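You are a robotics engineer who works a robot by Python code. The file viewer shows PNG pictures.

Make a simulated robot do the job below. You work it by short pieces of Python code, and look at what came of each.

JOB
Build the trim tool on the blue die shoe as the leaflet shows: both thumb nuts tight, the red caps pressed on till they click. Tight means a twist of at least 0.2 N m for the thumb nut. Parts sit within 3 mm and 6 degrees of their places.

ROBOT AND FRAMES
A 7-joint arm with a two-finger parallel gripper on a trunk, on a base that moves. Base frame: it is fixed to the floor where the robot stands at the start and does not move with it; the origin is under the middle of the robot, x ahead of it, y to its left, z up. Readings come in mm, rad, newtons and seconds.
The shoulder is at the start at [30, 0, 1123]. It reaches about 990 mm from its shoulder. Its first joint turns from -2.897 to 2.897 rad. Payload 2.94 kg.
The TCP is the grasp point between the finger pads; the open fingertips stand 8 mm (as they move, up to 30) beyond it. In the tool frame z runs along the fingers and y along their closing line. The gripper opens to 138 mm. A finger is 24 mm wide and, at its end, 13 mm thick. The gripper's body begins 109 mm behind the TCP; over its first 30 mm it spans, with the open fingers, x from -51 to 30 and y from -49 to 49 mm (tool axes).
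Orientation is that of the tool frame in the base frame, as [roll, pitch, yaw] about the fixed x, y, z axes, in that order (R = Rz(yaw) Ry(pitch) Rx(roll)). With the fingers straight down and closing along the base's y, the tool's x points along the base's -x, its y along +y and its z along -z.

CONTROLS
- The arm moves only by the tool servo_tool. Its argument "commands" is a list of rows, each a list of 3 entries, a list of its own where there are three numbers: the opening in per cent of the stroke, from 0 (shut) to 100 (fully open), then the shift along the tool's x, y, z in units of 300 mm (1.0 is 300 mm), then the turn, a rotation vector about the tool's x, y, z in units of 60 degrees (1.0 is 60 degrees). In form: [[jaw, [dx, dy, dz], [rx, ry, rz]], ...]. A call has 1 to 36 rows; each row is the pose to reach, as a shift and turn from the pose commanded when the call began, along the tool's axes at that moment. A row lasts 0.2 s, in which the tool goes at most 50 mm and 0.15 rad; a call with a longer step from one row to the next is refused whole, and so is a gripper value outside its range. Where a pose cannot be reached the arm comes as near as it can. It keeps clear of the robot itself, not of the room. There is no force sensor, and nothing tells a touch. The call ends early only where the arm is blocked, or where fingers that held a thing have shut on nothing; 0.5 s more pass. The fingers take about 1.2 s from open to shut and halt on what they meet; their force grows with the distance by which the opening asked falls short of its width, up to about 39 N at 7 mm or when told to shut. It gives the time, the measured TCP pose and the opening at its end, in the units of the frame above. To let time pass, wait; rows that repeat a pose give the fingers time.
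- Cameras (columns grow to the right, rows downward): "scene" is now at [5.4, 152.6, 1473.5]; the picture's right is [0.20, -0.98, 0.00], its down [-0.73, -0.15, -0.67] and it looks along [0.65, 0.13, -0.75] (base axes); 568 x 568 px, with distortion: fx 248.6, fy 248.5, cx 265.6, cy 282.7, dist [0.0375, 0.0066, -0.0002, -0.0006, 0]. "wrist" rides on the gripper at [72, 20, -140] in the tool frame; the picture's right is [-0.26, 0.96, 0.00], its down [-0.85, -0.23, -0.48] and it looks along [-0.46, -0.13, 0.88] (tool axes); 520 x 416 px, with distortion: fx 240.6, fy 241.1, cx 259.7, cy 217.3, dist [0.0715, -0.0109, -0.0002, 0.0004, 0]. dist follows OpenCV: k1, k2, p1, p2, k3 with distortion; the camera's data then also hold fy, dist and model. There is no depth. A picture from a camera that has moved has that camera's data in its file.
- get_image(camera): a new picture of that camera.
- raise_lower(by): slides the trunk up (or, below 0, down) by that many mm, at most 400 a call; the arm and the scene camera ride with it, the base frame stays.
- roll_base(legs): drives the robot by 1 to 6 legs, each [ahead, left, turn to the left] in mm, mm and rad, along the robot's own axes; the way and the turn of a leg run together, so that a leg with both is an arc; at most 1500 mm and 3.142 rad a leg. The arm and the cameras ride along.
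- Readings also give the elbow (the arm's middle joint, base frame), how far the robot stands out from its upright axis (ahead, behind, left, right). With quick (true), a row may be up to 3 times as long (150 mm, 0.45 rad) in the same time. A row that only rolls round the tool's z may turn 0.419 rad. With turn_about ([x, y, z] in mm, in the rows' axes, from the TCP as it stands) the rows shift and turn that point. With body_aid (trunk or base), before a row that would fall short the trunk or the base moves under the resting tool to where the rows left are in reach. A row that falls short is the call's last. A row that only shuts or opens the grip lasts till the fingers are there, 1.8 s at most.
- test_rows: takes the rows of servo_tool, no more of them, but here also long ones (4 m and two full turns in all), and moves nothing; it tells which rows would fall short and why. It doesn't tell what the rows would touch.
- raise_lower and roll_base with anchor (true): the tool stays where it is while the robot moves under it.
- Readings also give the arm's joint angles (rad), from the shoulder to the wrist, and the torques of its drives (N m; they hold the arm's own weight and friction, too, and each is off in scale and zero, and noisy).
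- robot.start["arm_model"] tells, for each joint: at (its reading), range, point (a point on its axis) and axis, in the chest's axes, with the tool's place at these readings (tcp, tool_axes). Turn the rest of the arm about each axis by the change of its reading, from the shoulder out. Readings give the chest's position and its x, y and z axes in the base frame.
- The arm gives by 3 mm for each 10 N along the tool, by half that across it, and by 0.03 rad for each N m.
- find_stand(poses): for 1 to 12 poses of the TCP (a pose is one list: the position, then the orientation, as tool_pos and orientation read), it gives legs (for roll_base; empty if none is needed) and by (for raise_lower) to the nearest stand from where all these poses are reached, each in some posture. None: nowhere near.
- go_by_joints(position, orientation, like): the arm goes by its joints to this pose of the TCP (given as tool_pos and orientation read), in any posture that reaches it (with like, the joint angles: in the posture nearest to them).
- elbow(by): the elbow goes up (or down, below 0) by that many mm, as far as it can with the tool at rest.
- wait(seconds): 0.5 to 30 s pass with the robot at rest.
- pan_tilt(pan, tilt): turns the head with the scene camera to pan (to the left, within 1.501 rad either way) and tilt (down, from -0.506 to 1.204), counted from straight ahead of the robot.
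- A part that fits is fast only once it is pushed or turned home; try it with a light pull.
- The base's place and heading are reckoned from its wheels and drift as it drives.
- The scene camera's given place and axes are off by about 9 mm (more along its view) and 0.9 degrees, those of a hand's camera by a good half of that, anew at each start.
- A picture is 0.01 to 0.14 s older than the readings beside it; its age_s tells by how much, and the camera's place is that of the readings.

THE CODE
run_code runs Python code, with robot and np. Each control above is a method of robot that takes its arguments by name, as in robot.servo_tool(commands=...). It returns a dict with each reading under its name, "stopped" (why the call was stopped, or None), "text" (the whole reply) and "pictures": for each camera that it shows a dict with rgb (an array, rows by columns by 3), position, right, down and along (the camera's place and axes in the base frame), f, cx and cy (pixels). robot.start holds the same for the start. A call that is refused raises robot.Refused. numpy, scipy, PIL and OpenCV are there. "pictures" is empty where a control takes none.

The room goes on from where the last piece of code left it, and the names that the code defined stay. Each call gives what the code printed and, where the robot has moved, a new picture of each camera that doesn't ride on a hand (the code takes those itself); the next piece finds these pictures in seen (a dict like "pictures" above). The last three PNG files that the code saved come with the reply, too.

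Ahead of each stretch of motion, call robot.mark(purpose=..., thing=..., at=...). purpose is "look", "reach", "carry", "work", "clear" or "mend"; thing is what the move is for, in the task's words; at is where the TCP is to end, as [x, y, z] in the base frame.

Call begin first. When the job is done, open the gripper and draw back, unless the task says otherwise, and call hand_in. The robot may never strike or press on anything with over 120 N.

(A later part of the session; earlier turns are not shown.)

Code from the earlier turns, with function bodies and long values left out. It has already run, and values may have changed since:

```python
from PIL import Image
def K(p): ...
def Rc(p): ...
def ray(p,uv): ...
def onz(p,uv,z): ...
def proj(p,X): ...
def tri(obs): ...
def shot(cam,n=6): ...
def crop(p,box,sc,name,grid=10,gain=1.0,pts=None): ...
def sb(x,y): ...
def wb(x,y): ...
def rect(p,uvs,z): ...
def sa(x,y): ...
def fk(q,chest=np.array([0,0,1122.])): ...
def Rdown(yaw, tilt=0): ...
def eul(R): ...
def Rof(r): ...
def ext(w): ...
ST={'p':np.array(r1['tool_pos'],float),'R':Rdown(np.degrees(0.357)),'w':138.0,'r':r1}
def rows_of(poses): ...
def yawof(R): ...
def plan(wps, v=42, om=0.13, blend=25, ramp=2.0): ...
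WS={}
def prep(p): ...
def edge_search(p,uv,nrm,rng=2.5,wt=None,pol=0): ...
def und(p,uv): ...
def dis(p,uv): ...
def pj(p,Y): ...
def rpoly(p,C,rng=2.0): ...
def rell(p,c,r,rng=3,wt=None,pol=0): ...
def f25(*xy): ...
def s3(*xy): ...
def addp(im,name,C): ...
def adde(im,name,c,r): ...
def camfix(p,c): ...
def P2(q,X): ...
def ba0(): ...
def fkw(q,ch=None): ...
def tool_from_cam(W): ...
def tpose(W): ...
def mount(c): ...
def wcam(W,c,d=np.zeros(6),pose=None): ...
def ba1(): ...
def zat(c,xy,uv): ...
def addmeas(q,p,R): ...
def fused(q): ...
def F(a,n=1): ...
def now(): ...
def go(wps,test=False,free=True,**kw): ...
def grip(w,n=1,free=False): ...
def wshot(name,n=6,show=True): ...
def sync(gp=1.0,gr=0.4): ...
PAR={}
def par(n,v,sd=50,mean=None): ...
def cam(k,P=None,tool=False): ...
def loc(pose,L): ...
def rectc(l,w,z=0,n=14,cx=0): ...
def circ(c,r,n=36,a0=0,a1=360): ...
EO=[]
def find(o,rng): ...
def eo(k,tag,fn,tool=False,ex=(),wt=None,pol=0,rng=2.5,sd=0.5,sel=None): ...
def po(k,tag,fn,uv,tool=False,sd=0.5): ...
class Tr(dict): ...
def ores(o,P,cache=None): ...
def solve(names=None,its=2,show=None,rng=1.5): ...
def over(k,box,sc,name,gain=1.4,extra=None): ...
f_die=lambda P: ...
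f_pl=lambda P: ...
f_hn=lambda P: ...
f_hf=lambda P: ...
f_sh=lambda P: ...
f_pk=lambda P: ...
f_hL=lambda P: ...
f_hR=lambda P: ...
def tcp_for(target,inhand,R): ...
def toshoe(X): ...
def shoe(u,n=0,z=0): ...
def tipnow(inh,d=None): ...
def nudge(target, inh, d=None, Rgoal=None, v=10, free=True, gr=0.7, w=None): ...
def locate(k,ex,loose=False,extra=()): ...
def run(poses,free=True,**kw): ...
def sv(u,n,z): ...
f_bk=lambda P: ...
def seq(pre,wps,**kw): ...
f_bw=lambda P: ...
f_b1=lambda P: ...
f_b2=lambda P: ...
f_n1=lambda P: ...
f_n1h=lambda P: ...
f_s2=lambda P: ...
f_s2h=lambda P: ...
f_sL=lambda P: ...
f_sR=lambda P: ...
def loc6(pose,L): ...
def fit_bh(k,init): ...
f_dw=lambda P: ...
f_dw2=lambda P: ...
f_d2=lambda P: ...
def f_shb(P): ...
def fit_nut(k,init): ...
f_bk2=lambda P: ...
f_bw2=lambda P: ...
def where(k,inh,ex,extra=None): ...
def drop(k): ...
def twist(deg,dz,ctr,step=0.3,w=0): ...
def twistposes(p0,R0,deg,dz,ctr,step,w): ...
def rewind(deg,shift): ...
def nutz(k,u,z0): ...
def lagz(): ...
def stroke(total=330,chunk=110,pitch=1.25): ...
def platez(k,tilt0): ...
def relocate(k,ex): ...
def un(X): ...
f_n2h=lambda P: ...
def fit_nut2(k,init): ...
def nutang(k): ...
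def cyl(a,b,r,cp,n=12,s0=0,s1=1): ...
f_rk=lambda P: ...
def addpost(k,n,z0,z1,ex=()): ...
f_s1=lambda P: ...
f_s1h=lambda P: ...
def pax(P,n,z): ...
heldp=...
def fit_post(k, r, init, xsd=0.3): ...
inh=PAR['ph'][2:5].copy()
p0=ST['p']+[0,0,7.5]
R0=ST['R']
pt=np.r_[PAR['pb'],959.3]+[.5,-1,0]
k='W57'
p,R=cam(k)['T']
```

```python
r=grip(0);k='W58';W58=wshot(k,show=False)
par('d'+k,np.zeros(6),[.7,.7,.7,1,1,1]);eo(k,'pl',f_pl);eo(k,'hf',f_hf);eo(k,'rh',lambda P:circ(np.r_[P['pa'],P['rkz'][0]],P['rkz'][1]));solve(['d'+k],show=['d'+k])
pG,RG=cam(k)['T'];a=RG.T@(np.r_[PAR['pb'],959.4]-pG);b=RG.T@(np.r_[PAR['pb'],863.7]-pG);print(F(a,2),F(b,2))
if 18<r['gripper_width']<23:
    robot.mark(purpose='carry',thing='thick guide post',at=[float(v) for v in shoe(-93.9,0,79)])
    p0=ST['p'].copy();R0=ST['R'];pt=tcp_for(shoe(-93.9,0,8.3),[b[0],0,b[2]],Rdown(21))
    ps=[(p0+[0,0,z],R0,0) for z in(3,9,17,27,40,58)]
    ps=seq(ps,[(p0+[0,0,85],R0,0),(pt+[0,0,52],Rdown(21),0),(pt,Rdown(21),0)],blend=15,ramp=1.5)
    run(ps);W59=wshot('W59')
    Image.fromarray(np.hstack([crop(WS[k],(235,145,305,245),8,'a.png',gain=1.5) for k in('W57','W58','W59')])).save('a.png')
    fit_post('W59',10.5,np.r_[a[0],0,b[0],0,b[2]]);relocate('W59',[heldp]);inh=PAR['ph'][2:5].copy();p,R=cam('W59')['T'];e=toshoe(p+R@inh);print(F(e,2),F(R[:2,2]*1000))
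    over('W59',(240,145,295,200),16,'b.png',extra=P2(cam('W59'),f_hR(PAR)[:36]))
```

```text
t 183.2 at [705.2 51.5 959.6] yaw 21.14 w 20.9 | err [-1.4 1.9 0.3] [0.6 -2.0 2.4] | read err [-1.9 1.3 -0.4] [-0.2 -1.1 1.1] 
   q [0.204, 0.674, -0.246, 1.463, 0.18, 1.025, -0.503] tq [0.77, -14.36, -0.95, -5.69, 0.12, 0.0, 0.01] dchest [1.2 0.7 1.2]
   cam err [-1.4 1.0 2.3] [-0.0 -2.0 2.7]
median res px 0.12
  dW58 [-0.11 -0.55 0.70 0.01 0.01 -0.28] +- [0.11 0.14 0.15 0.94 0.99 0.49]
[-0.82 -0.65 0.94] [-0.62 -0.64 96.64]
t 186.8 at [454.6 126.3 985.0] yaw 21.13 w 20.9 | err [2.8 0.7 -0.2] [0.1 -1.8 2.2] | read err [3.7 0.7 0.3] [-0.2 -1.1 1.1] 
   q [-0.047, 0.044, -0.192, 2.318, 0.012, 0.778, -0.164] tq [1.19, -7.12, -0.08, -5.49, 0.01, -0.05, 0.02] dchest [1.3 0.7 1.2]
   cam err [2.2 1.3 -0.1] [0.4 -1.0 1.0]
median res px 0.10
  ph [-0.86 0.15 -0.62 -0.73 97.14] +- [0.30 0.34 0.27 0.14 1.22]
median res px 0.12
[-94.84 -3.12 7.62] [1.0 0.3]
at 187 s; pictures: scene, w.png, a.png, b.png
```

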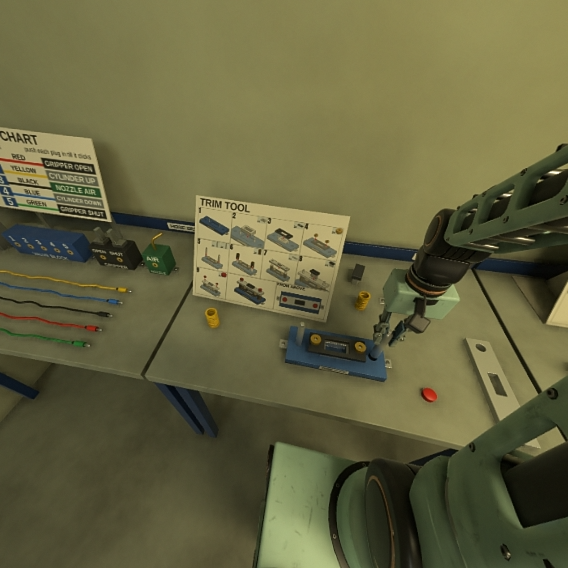

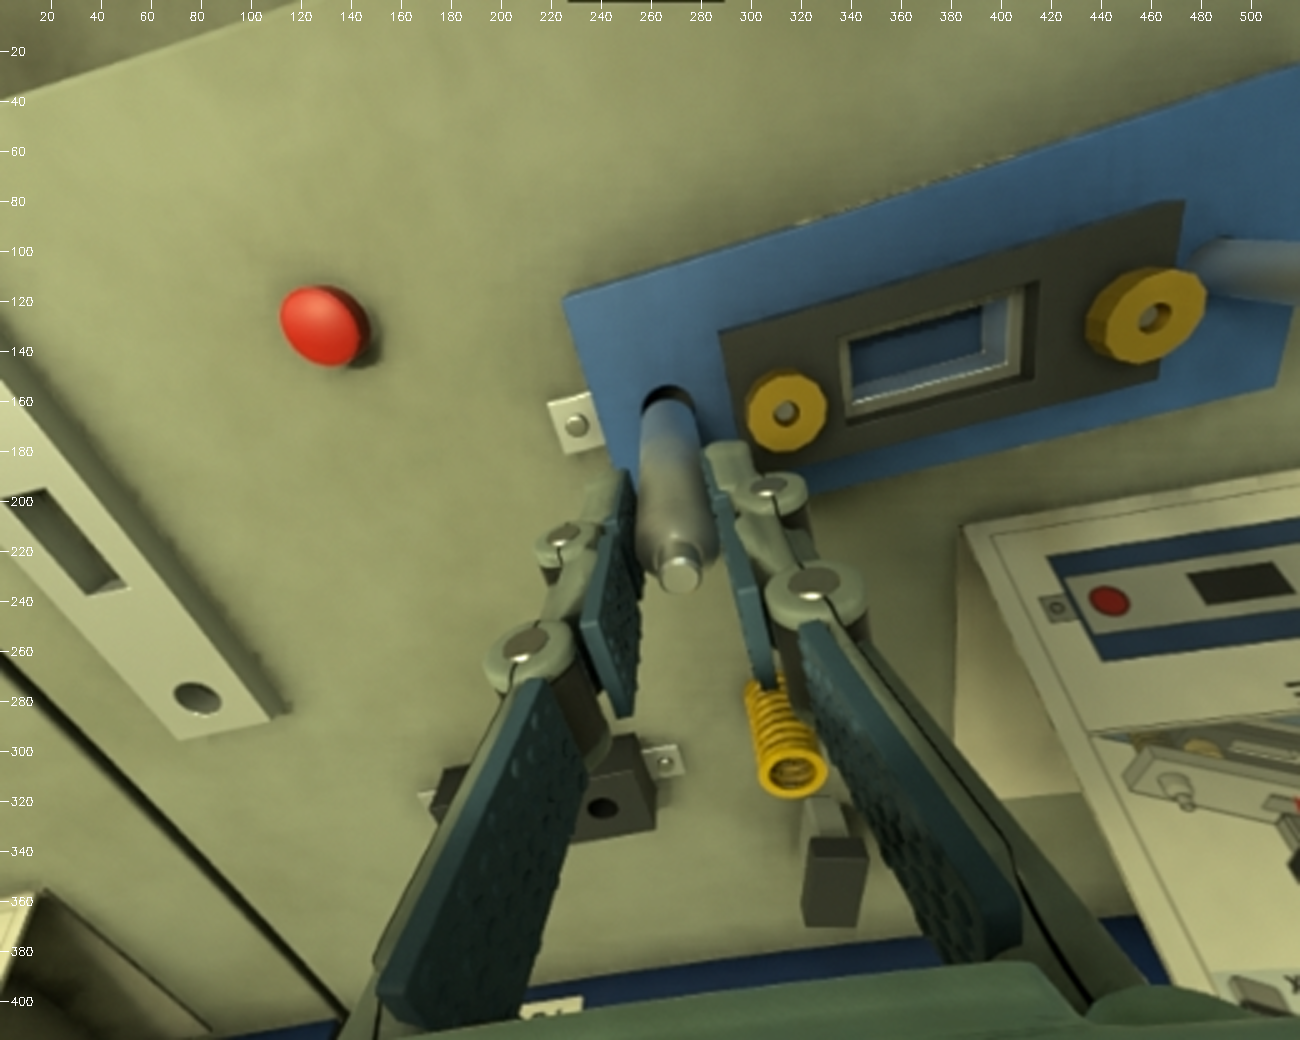

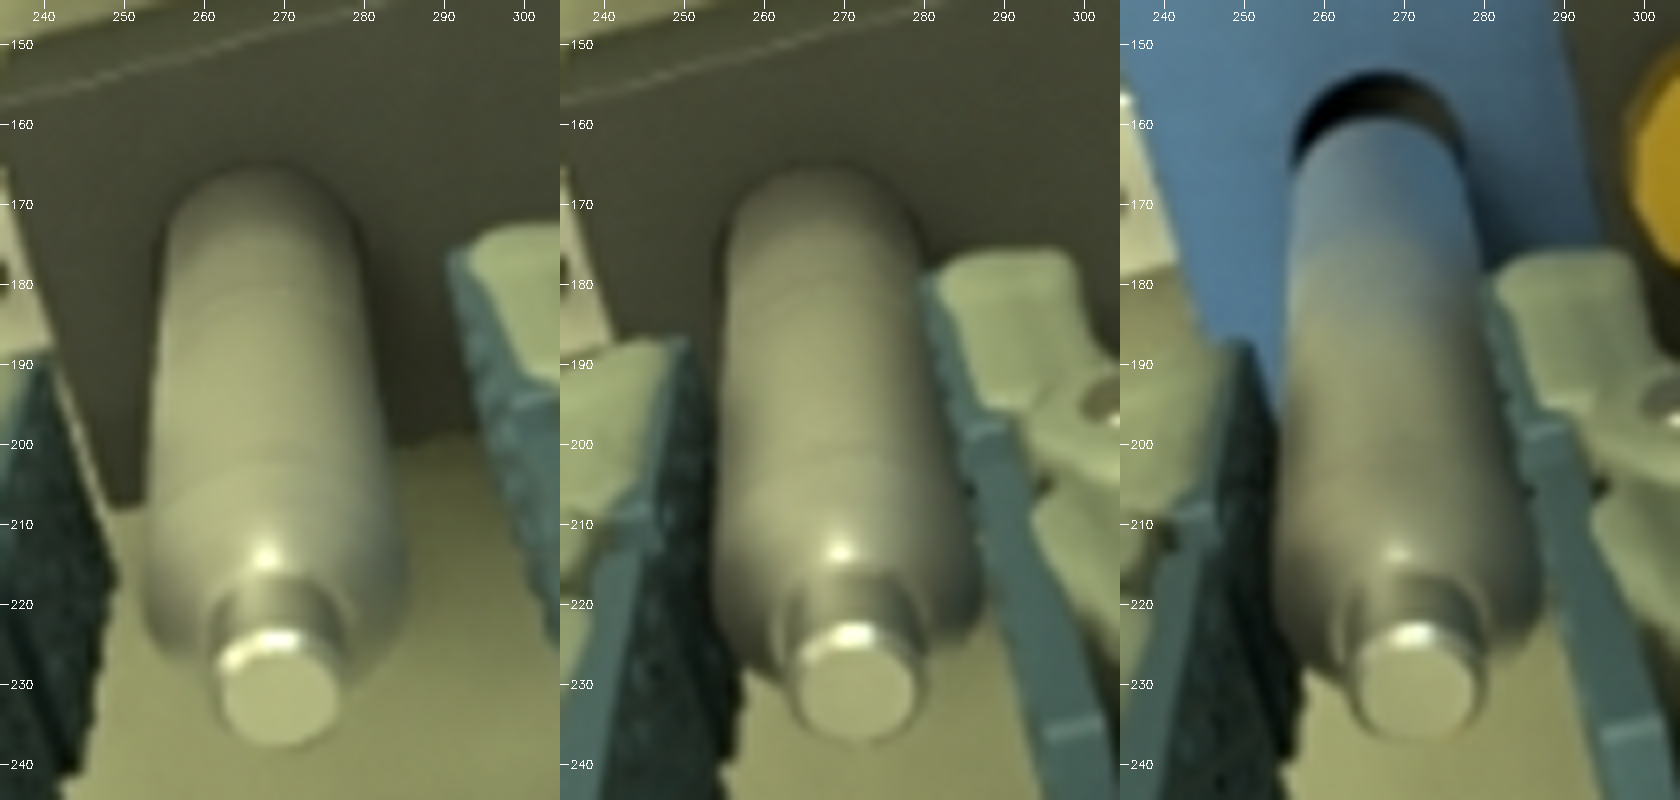

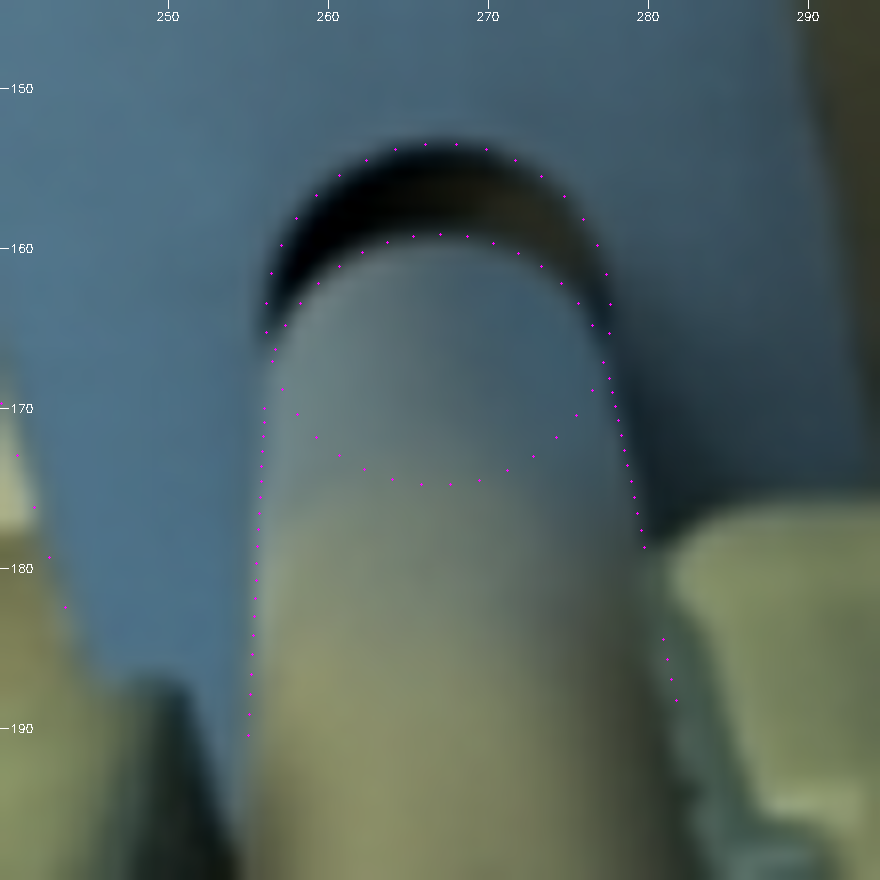

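```python
p0=ST['p']+sv(-93.92-e[0],-e[1],0);R0=ST['R']
run([(p0+[0,0,-z],R0,0) for z in(1.5,3.5)])
e=where('W60',inh,[heldp],extra=[]);drop('W60')
if np.hypot(e[0]+93.92,e[1])<1.5:
    p0=ST['p']+sv(-93.92-e[0],-e[1],0)*.8
    run([(p0+[0,0,-z],R0,0) for z in(1,3,5,7.5)],free=False)
    e=where('W61',inh,[heldp],extra=[]);drop('W61')
    if e[2]<-1.3:
        robot.mark(purpose='work',thing='thick guide post',at=[float(v) for v in shoe(-93.9,0,79)])
        go([(ST['p']+[0,0,-21],ST['R'],0)],v=4,ramp=1,free=False)
        e=where('W62',inh,[heldp],extra=[]);drop('W62')
crop(WS[list(WS)[-1]],(235,145,305,245),8,'a.png',gain=1.5);
```

```text
t 187.5 at [449.3 125.0 982.8] yaw 21.07 w 20.9 | err [0.7 -0.3 1.1] [-0.4 0.2 1.3] | read err [0.7 -0.4 1.9] [-0.2 -1.1 1.1] 
   q [-0.047, 0.037, -0.192, 2.335, 0.01, 0.77, -0.162] tq [0.53, -6.72, -0.03, -5.29, -0.02, -0.08, 0.04] dchest [1.3 0.8 1.2]
   cam err [0.5 -0.2 0.4] [-0.6 -1.1 2.5]
median res px 0.07
  dW60 [0.96 0.16 -0.19 0.05 0.06 0.82] +- [0.28 0.31 0.43 1.90 1.95 1.37]
  IN SHOE [-94.42 1.63 5.10] yaw 21.1 tilt [-0.1 -0.4]
at 188 s; pictures: scene, a.png
```

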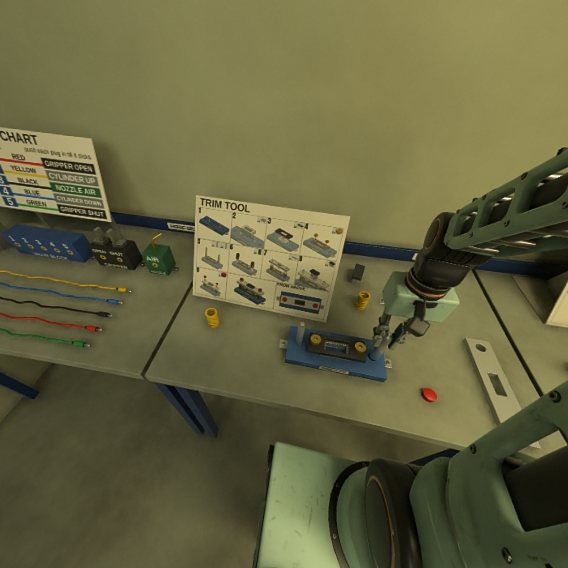

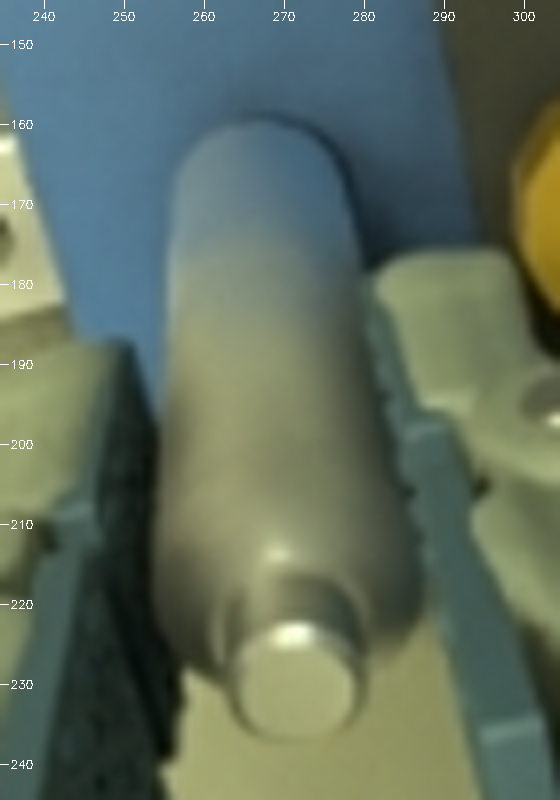

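```python
p0=ST['p']+sv(.5,-1.1,0)
run([(p0+[0,0,-z],R0,0) for z in(1,3,5,8)],free=False)
e=where('W61',inh,[heldp],extra=[]);drop('W61')
if e[2]<-1.3:
    robot.mark(purpose='work',thing='thick guide post',at=[float(v) for v in shoe(-93.9,0,79)])
    go([(ST['p']+[0,0,-21],ST['R'],0)],v=4,ramp=1,free=False)
    e=where('W62',inh,[heldp],extra=[]);drop('W62')
crop(WS[list(WS)[-1]],(235,145,305,245),8,'a.png',gain=1.5);
```

```text
t 188.6 at [450.5 126.6 973.8] yaw 21.14 w 20.9 | err [1.0 0.4 0.1] [0.9 -3.1 2.4] | read err [0.9 0.4 -0.5] [1.2 -4.9 3.1] 
   q [-0.047, 0.058, -0.19, 2.344, 0.017, 0.737, -0.166] tq [1.14, -7.18, -0.23, -4.91, -0.01, 0.38, 0.04] dchest [1.6 0.8 1.2]
   cam err [1.5 0.3 0.6] [-0.1 -2.9 2.1]
median res px 0.07
  dW61 [0.91 -0.19 -0.80 -0.29 -0.11 -0.06] +- [0.27 0.31 0.59 1.92 1.98 1.42]
  IN SHOE [-93.77 -0.19 -4.42] yaw 21.1 tilt [3.3 0.6]
t 190.2 at [450.8 126.5 958.3] yaw 21.20 w 20.9 | err [1.4 0.4 5.6] [0.9 -0.9 3.5] | read err [1.9 -0.9 6.7] [0.5 -3.0 1.1] 
   q [-0.044, 0.096, -0.19, 2.358, 0.03, 0.688, -0.18] tq [1.06, -3.05, -0.22, -1.72, 0.06, -0.1, -0.01] dchest [-0.2 0.2 0.1]
   cam err [1.7 -1.0 6.1] [1.1 -3.2 1.8]
median res px 0.11
  dW62 [0.59 -0.57 -0.30 -0.18 -0.06 -0.90] +- [0.25 0.29 0.56 1.91 1.98 1.54]
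  IN SHOE [-94.07 0.12 -19.36] yaw 21.1 tilt [1.0 0.7]
at 190 s; pictures: scene, a.png
```

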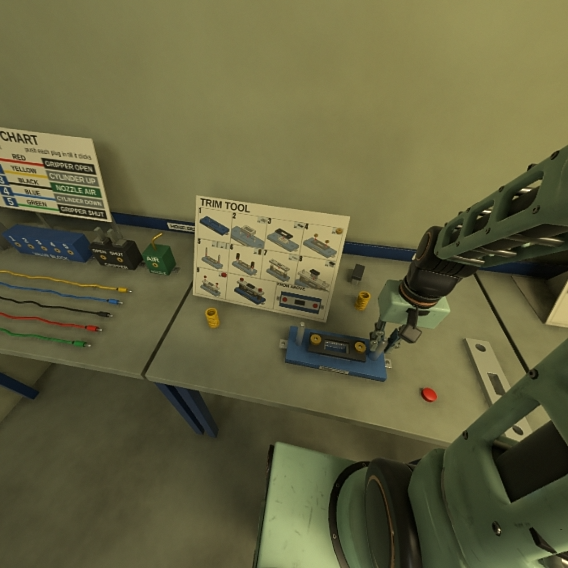

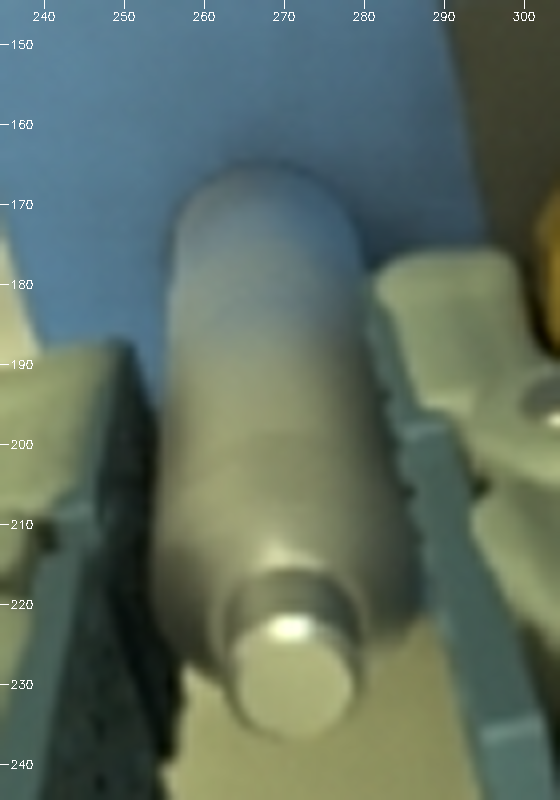

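```python
robot.mark(purpose='clear',thing='thick guide post',at=[float(v) for v in shoe(-93.9,0,145)])
p0=ST['p']+[0,0,5.5];R0=ST['R']
run([(p0-[0,0,1.5],R0,0),(p0,R0,40),(p0,R0,40)],free=False)
robot.mark(purpose='reach',thing='first spring',at=[610.2,203.9,920])
pt=np.r_[PAR['sp1'][:2],920]
go([(p0+[0,0,78],R0,48),(pt+[0,0,95],Rdown(5),48),(pt,Rdown(5),48)],blend=12,v=36)
W63=wshot('W63',show=False);k='W63'
par('d'+k,np.zeros(6),[.7,.7,.7,1,1,1]);eo(k,'s1',f_s1);eo(k,'s1h',f_s1h);solve(['d'+k],show=['d'+k])
p,R=cam(k)['T'];print(F(R.T@(PAR['sp1']-p),2),F(R[:2,2]*1000));over(k,(0,0,520,416),2.5,'w.png')
```

```text
t 190.9 at [449.1 126.8 959.0] yaw 21.23 w 39.9 | err [-0.3 0.7 0.8] [-3.3 3.5 4.1] | read err [-1.2 0.3 -0.9] [-2.6 2.2 1.1] 
   q [-0.047, 0.094, -0.188, 2.358, 0.024, 0.695, -0.171] tq [0.82, -6.85, -0.02, -4.78, 0.03, -0.01, -0.02] dchest [0.3 0.3 -0.3]
t 194.0 at [609.2 204.5 918.9] yaw 5.29 w 48.0 | err [-1.0 0.6 -1.1] [0.8 3.6 5.1] | read err [-1.2 0.6 -1.0] [1.2 4.1 4.3] 
   q [-0.084, 0.559, -0.178, 1.796, 0.134, 0.801, 0.105] tq [1.22, -13.18, -0.12, -4.85, 0.08, -0.14, -0.03] dchest [0.9 1.1 0.8]
   cam err [-0.7 1.7 -0.7] [1.5 2.9 2.6]
median res px 0.10
  dW63 [-0.25 0.07 0.50 -0.02 -0.09 0.00] +- [0.19 0.06 0.35 1.00 1.00 1.00]
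[-1.08 -1.03 5.93] [-3.4 0.9]
at 194 s; pictures: scene, w.png
```

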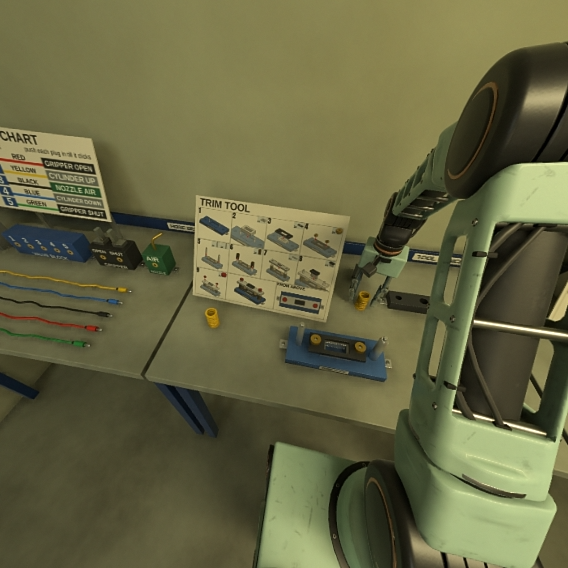

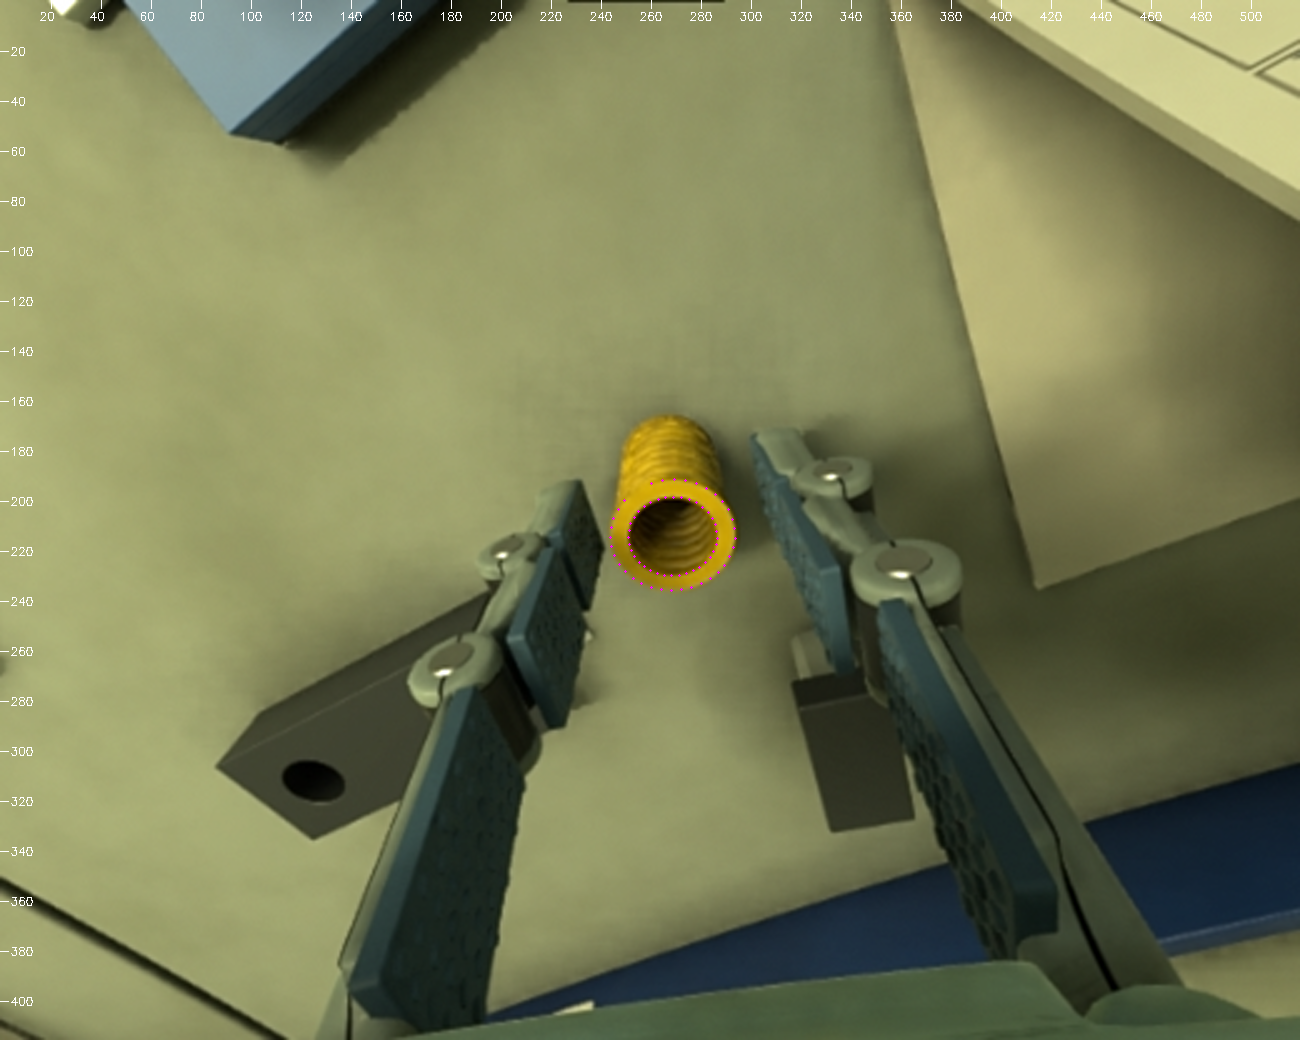

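```python
r=grip(25)
def fit_spr(k,init):
    par('sph',init,[2,2,.4]);EO[:]=[o for o in EO if not o['tag'].startswith('sph')]
    eo(k,'sph0',lambda P:circ(P['sph'],P['sps'][0]),tool=True);eo(k,'sph1',lambda P:circ(P['sph'],P['sps'][1]),tool=True);solve(['sph'],its=3)
helds=f25(555,485,610,470,630,425,670,410,710,430,780,430,840,470,910,570,1040,930,1040,1040,340,1040,440,660,505,540)
if 28<r['gripper_width']<34:
    Rt=Rdown(-65);inh=np.array([-1.1,0,60]);pt=tcp_for(shoe(-93.9,0,101),inh,Rt)
    robot.mark(purpose='carry',thing='first spring',at=[float(v) for v in pt-[0,0,101]])
    go([(ST['p']+sv(-12,8,135),Rdown(0),25),(pt+[0,0,30],Rt,25),(pt,Rt,25)],blend=15)
    e=where('W64',inh,[helds],extra=[]);fit_spr('W64',[-1.1,0,5.9]);over('W64',(0,0,520,416),2.5,'w.png')
```

```text
t 195.1 at [609.3 204.7 918.9] yaw 5.27 w 31.0 | err [-0.9 0.8 -1.1] [0.9 3.5 4.8] | read err [-1.2 0.6 -0.7] [1.4 2.1 4.3] 
   q [-0.084, 0.559, -0.178, 1.796, 0.134, 0.801, 0.105] tq [0.63, -12.61, -0.59, -5.07, 0.02, -0.08, 0.07] dchest [0.8 1.0 0.8]
t 198.6 at [452.0 126.1 1041.6] yaw -65.10 w 31.0 | err [0.1 -0.7 0.4] [-1.0 0.6 -1.8] | read err [-0.1 -1.7 0.9] [-1.2 0.1 -0.1] 
   q [-0.194, -0.065, -0.321, 2.239, -0.026, 0.965, 1.382] tq [0.73, -5.36, 0.2, -5.52, -0.11, -0.17, -0.02] dchest [0.9 1.1 0.8]
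   cam err [0.4 -0.4 1.0] [-1.6 1.0 1.0]
median res px 0.06
  dW64 [0.46 0.17 0.04 0.04 -0.14 0.36] +- [0.42 0.65 0.74 1.94 1.95 1.73]
  IN SHOE [-94.57 -0.38 101.60] yaw -65.1 tilt [-0.5 -1.0]
median res px 0.10
  sph [-1.03 0.12 5.97] +- [0.17 0.07 0.30]
at 199 s; pictures: scene, w.png
```

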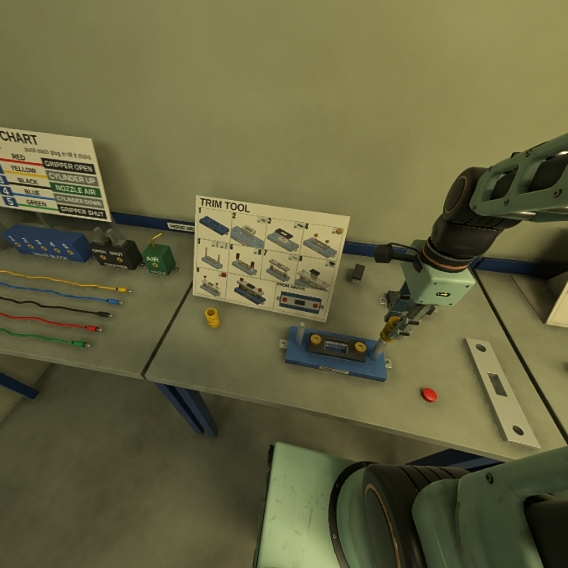

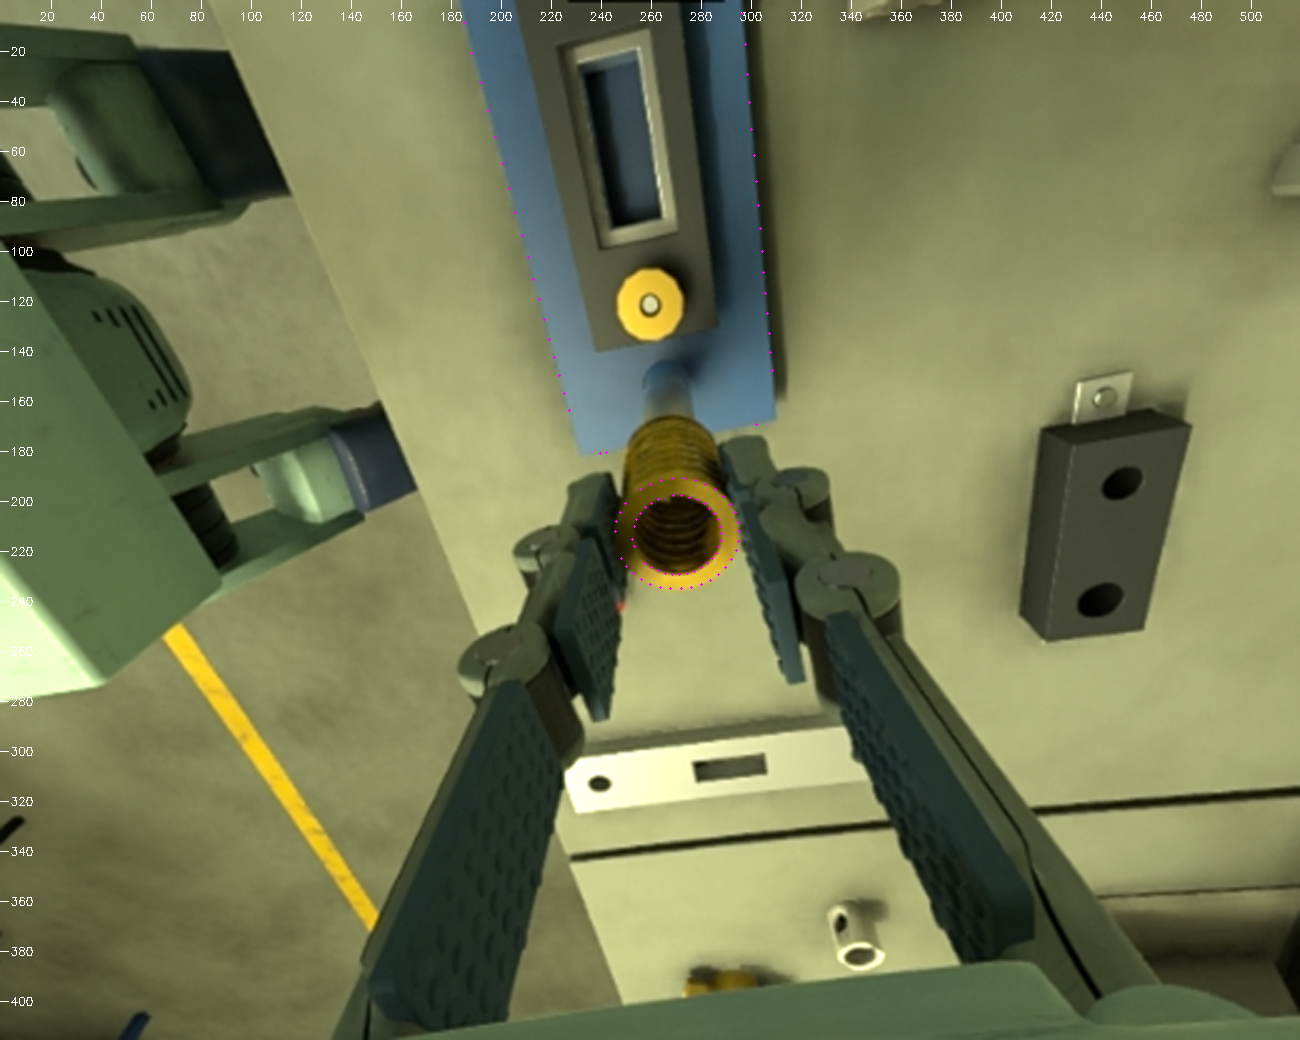

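```python
def plate_xy(k,ex):
    par('bk4',np.r_[shoe(-.7,1,21.5),111],[3,3,.3,2]);EO[:]=[o for o in EO if not o['tag'].startswith('bk4')]
    eo(k,'bk4',lambda P:loc(P['bk4'],rectc(138,54,n=20)),ex=ex);eo(k,'bk4w',lambda P:loc(P['bk4'],rectc(62.2,32.3)),ex=ex,rng=1.5);solve(['bk4']);print('  plate',F(toshoe(PAR['bk4'][:3]),2))
plate_xy('W64',[helds]);drop('W64')
p0=ST['p']+sv(-93.9-e[0],-e[1],0)*.8;R0=ST['R']
go([(p0+[0,0,-8],R0,25),(p0+[0,0,-36],R0,25)],v=8,blend=0,ramp=1,free=False)
if now()[0][2]-ST['p'][2]<2.5:
    go([(p0+[0,0,-e[2]-.3],R0,25)],v=14,ramp=1.8,free=False)
e=where('W65',inh,[helds],extra=[]);fit_spr('W65',[-1.1,0,5.9]);over('W65',(0,0,520,416),2.5,'w.png');drop('W65')
```

```text
median res px 0.19
  bk4 [418.35 212.72 901.55 110.99] +- [0.07 0.07 0.24 0.15]
  plate [-0.53 0.65 21.28]
t 200.1 at [452.5 127.1 1006.7] yaw -65.04 w 31.0 | err [1.0 -0.1 1.5] [-1.5 -0.5 -0.7] | read err [-0.1 -0.3 0.5] [-1.2 0.1 0.9] 
   q [-0.188, -0.002, -0.323, 2.293, -0.003, 0.85, 1.36] tq [0.56, -5.96, -0.1, -5.28, 0.02, -0.03, -0.02] dchest [1.0 1.1 0.8]
t 201.7 at [452.5 127.1 941.3] yaw -64.89 w 31.0 | err [1.0 -0.1 1.9] [-2.6 -0.4 1.9] | read err [0.9 -0.4 2.4] [-1.2 0.1 -0.1] 
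   q [-0.168, 0.148, -0.318, 2.368, 0.073, 0.634, 1.285] tq [-0.12, -6.33, -0.24, -4.02, 0.1, -0.18, 0.05] dchest [0.7 0.9 0.9]
   cam err [0.5 -0.8 3.1] [-1.8 -1.0 1.1]
median res px 0.07
  dW65 [-0.36 -0.14 0.44 -0.14 0.01 -0.52] +- [0.57 1.40 0.42 1.97 1.99 1.67]
  IN SHOE [-93.98 -0.20 1.48] yaw -64.9 tilt [0.3 -2.7]
median res px 0.27
  sph [-1.23 0.18 6.03] +- [0.19 0.09 0.34]
at 202 s; pictures: scene, w.png
```

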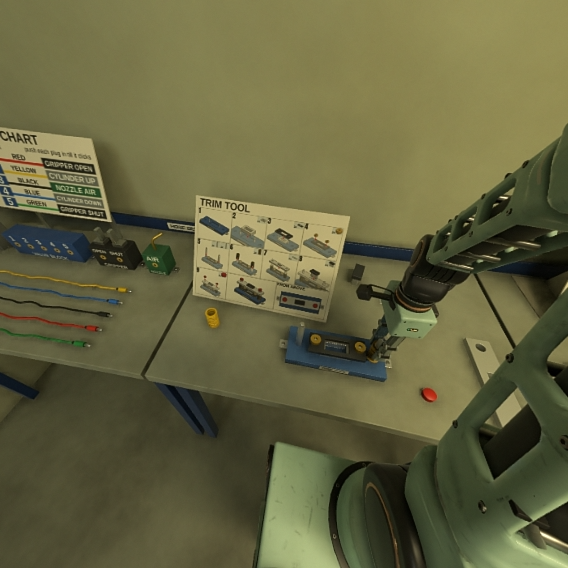

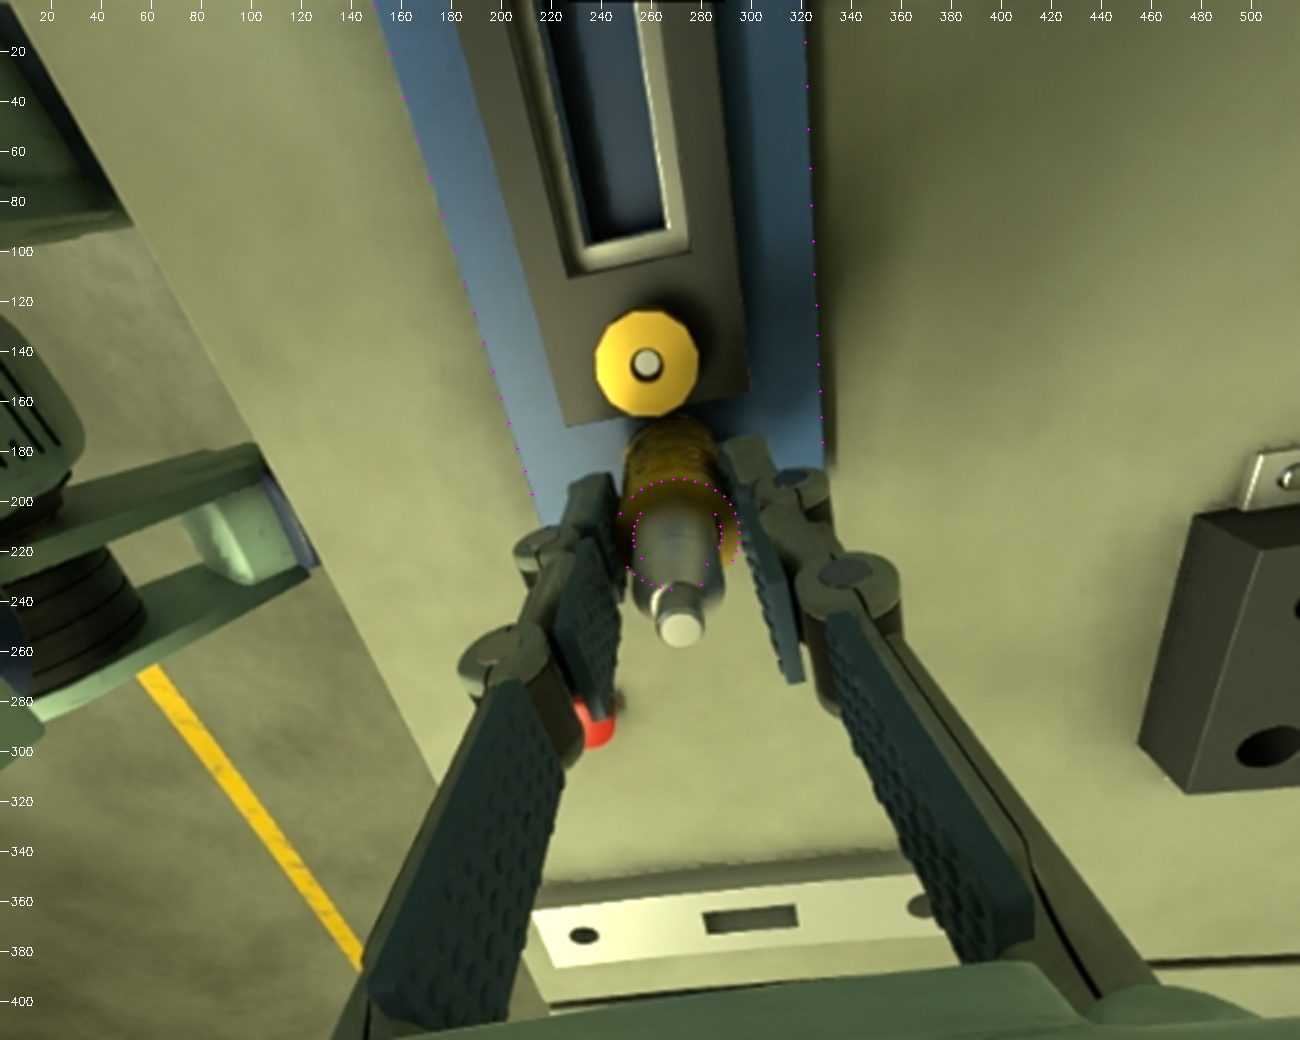

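```python
robot.mark(purpose='clear',thing='first spring',at=[float(v) for v in shoe(-93.9,0,150)])
p0=ST['p']+[0,0,1.5];R0=ST['R']
run([(p0,R0,48),(p0,R0,48)],free=False)
robot.mark(purpose='reach',thing='second spring',at=[322.9,542.5,919])
pt=np.r_[PAR['sp2'][:2],919]
go([(p0+[0,0,98],R0,48),(pt+[0,0,115],Rdown(-60),48),(pt,Rdown(-60),48)],blend=12)
W66=wshot('W66',show=False);k='W66'
par('d'+k,np.zeros(6),[.7,.7,.7,1,1,1]);eo(k,'s2',f_s2);eo(k,'s2h',f_s2h);solve(['d'+k],show=['d'+k])
p,R=cam(k)['T'];sp_in=R.T@(PAR['sp2']-p);print(F(sp_in,2),F(R[:2,2]*1000));over(k,(0,0,520,416),2.5,'w.png')
```

```text
t 202.3 at [452.0 127.1 942.4] yaw -65.02 w 48.3 | err [0.5 -0.1 1.5] [-1.2 -1.8 -0.4] | read err [-0.1 -1.6 1.9] [-2.0 -2.7 0.9] 
   q [-0.168, 0.143, -0.318, 2.37, 0.072, 0.635, 1.288] tq [1.09, -6.33, -0.35, -4.17, 0.08, -0.03, -0.08] dchest [0.8 1.0 0.8]
t 206.4 at [322.1 542.1 919.1] yaw -59.93 w 48.1 | err [-0.7 -0.2 0.1] [-3.0 1.9 1.2] | read err [-0.6 -0.0 0.3] [-3.0 1.2 1.6] 
   q [-0.792, 0.613, 0.084, 1.689, -0.063, 0.846, 2.307] tq [1.16, -14.07, 0.34, -5.18, -0.01, -0.21, -0.01] dchest [0.8 1.1 0.7]
   cam err [-1.0 -0.3 0.8] [-3.1 3.6 -0.8]
median res px 0.10
  dW66 [-0.00 0.46 0.32 -0.03 -0.02 0.00] +- [0.08 0.18 0.35 1.00 1.00 1.00]
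[-0.59 0.57 6.32] [-2.2 -3.1]
at 206 s; pictures: scene, w.png
```

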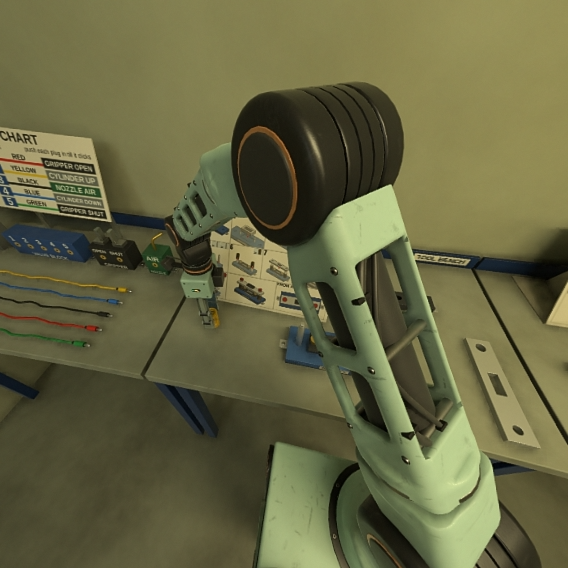

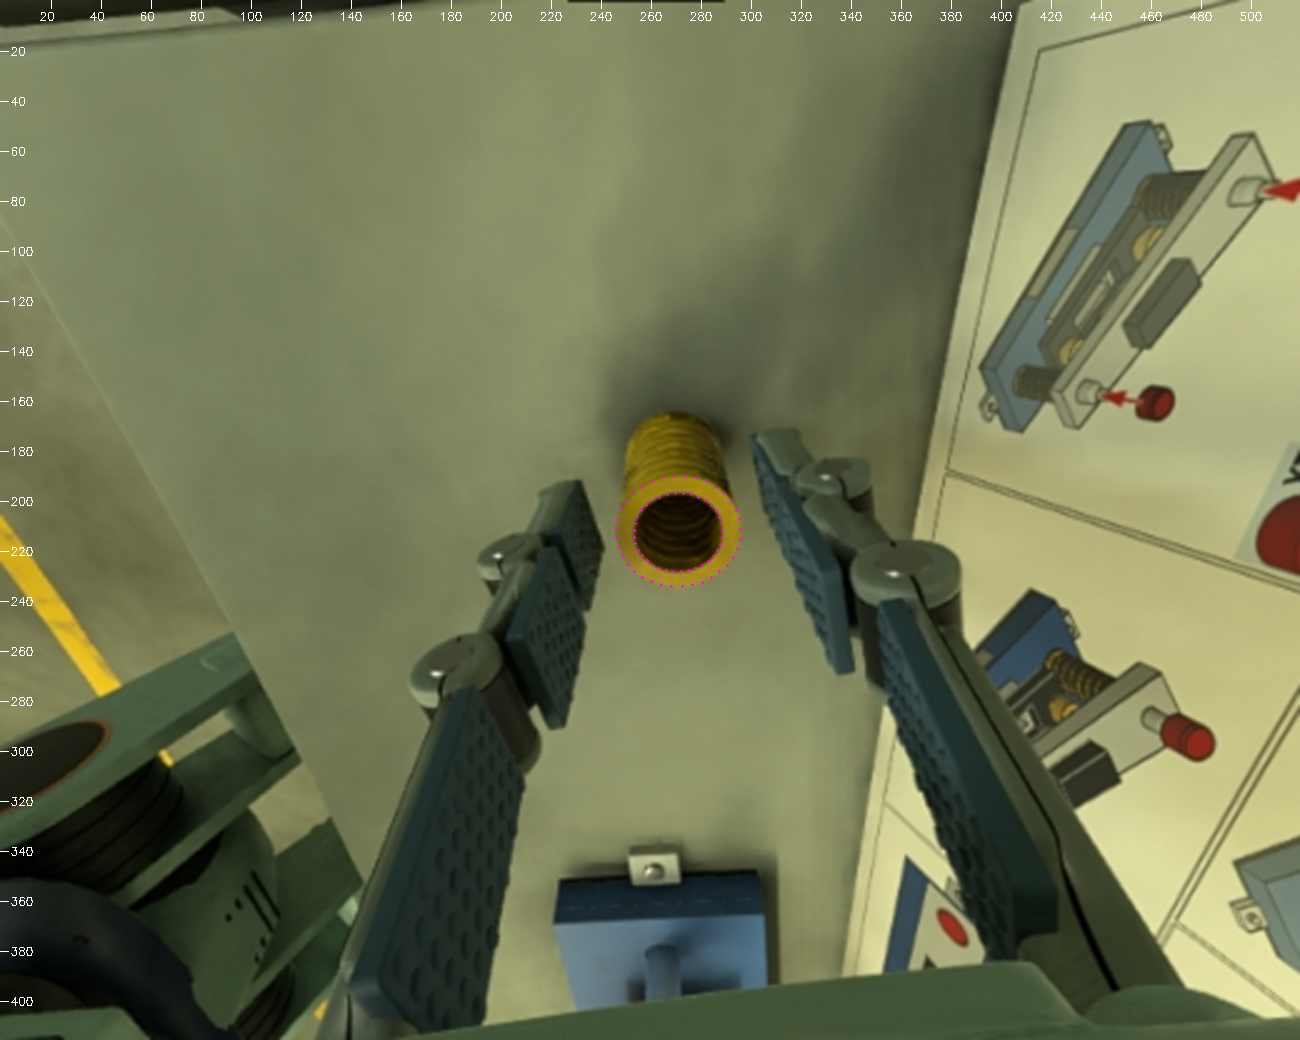

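```python
r=grip(25)
if 28<r['gripper_width']<34:
    Rt=Rdown(-62);inh=np.array([-.6,0,61.3]);pt=tcp_for(shoe(93.9,0,102),inh,Rt)
    robot.mark(purpose='carry',thing='second spring',at=[float(v) for v in pt-[0,0,102]])
    go([(ST['p']+sv(-15,0,140),Rt,25),(pt+[0,0,30],Rt,25),(pt,Rt,25)],blend=15)
    e=where('W67',inh,[helds],extra=[]);fit_spr('W67',[-.6,0,6.3]);over('W67',(0,0,520,416),2.5,'a.png')
    if np.hypot(e[0]-93.9,e[1])<2.5 and abs(PAR['sph'][0]+.6)<.6:
        p0=ST['p']+sv(93.9-e[0],-e[1],0)*.7;R0=ST['R']
        go([(p0+[0,0,-8],R0,25),(p0+[0,0,-e[2]-.3],R0,25)],v=14,blend=0,ramp=2,free=False)
        e=where('W68',inh,[helds],extra=[]);over('W68',(0,0,520,416),2.5,'w.png')
```

```text
t 207.4 at [322.1 542.5 920.4] yaw -59.90 w 30.9 | err [-0.6 0.2 1.4] [-1.2 1.4 1.8] | read err [-0.2 -0.2 0.6] [-1.3 2.2 1.6] 
   q [-0.792, 0.611, 0.084, 1.689, -0.063, 0.846, 2.306] tq [0.34, -13.45, 0.75, -5.38, 0.06, -0.07, -0.01] dchest [0.8 1.0 0.7]
t 210.2 at [384.8 301.1 1044.8] yaw -61.90 w 30.9 | err [-0.0 -0.6 1.2] [-1.2 -1.6 1.8] | read err [-0.4 -1.0 1.2] [-1.5 -1.5 1.5] 
   q [-0.501, 0.003, -0.072, 2.159, -0.002, 0.979, 1.868] tq [1.47, -6.5, -0.16, -6.12, 0.04, -0.18, 0.01] dchest [0.9 1.1 0.7]
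   cam err [-0.2 -0.2 1.8] [-2.0 1.2 2.0]
median res px 0.06
  dW67 [-0.05 -0.14 -0.18 -0.04 0.03 0.08] +- [0.44 0.40 1.17 1.96 1.95 1.92]
  IN SHOE [93.26 0.30 103.19] yaw -61.9 tilt [1.1 -1.3]
median res px 0.10
  sph [-0.04 -0.21 6.35] +- [0.16 0.07 0.30]
t 212.3 at [385.3 301.6 941.9] yaw -61.94 w 30.9 | err [0.4 -0.6 1.8] [-0.9 -0.5 1.0] | read err [0.0 0.1 2.8] [-1.5 -1.5 1.5] 
   q [-0.49, 0.199, -0.065, 2.285, 0.019, 0.658, 1.85] tq [1.41, -7.77, -0.18, -4.1, 0.0, -0.13, -0.09] dchest [0.9 1.2 0.7]
   cam err [-0.3 0.1 2.2] [-0.5 -0.2 2.0]
median res px 0.07
  dW68 [-0.57 0.64 0.05 0.07 0.02 -0.22] +- [0.40 0.35 1.08 1.99 1.99 1.89]
  IN SHOE [94.43 -0.08 0.36] yaw -62.0 tilt [0.4 -0.8]
at 212 s; pictures: scene, a.png, w.png
```

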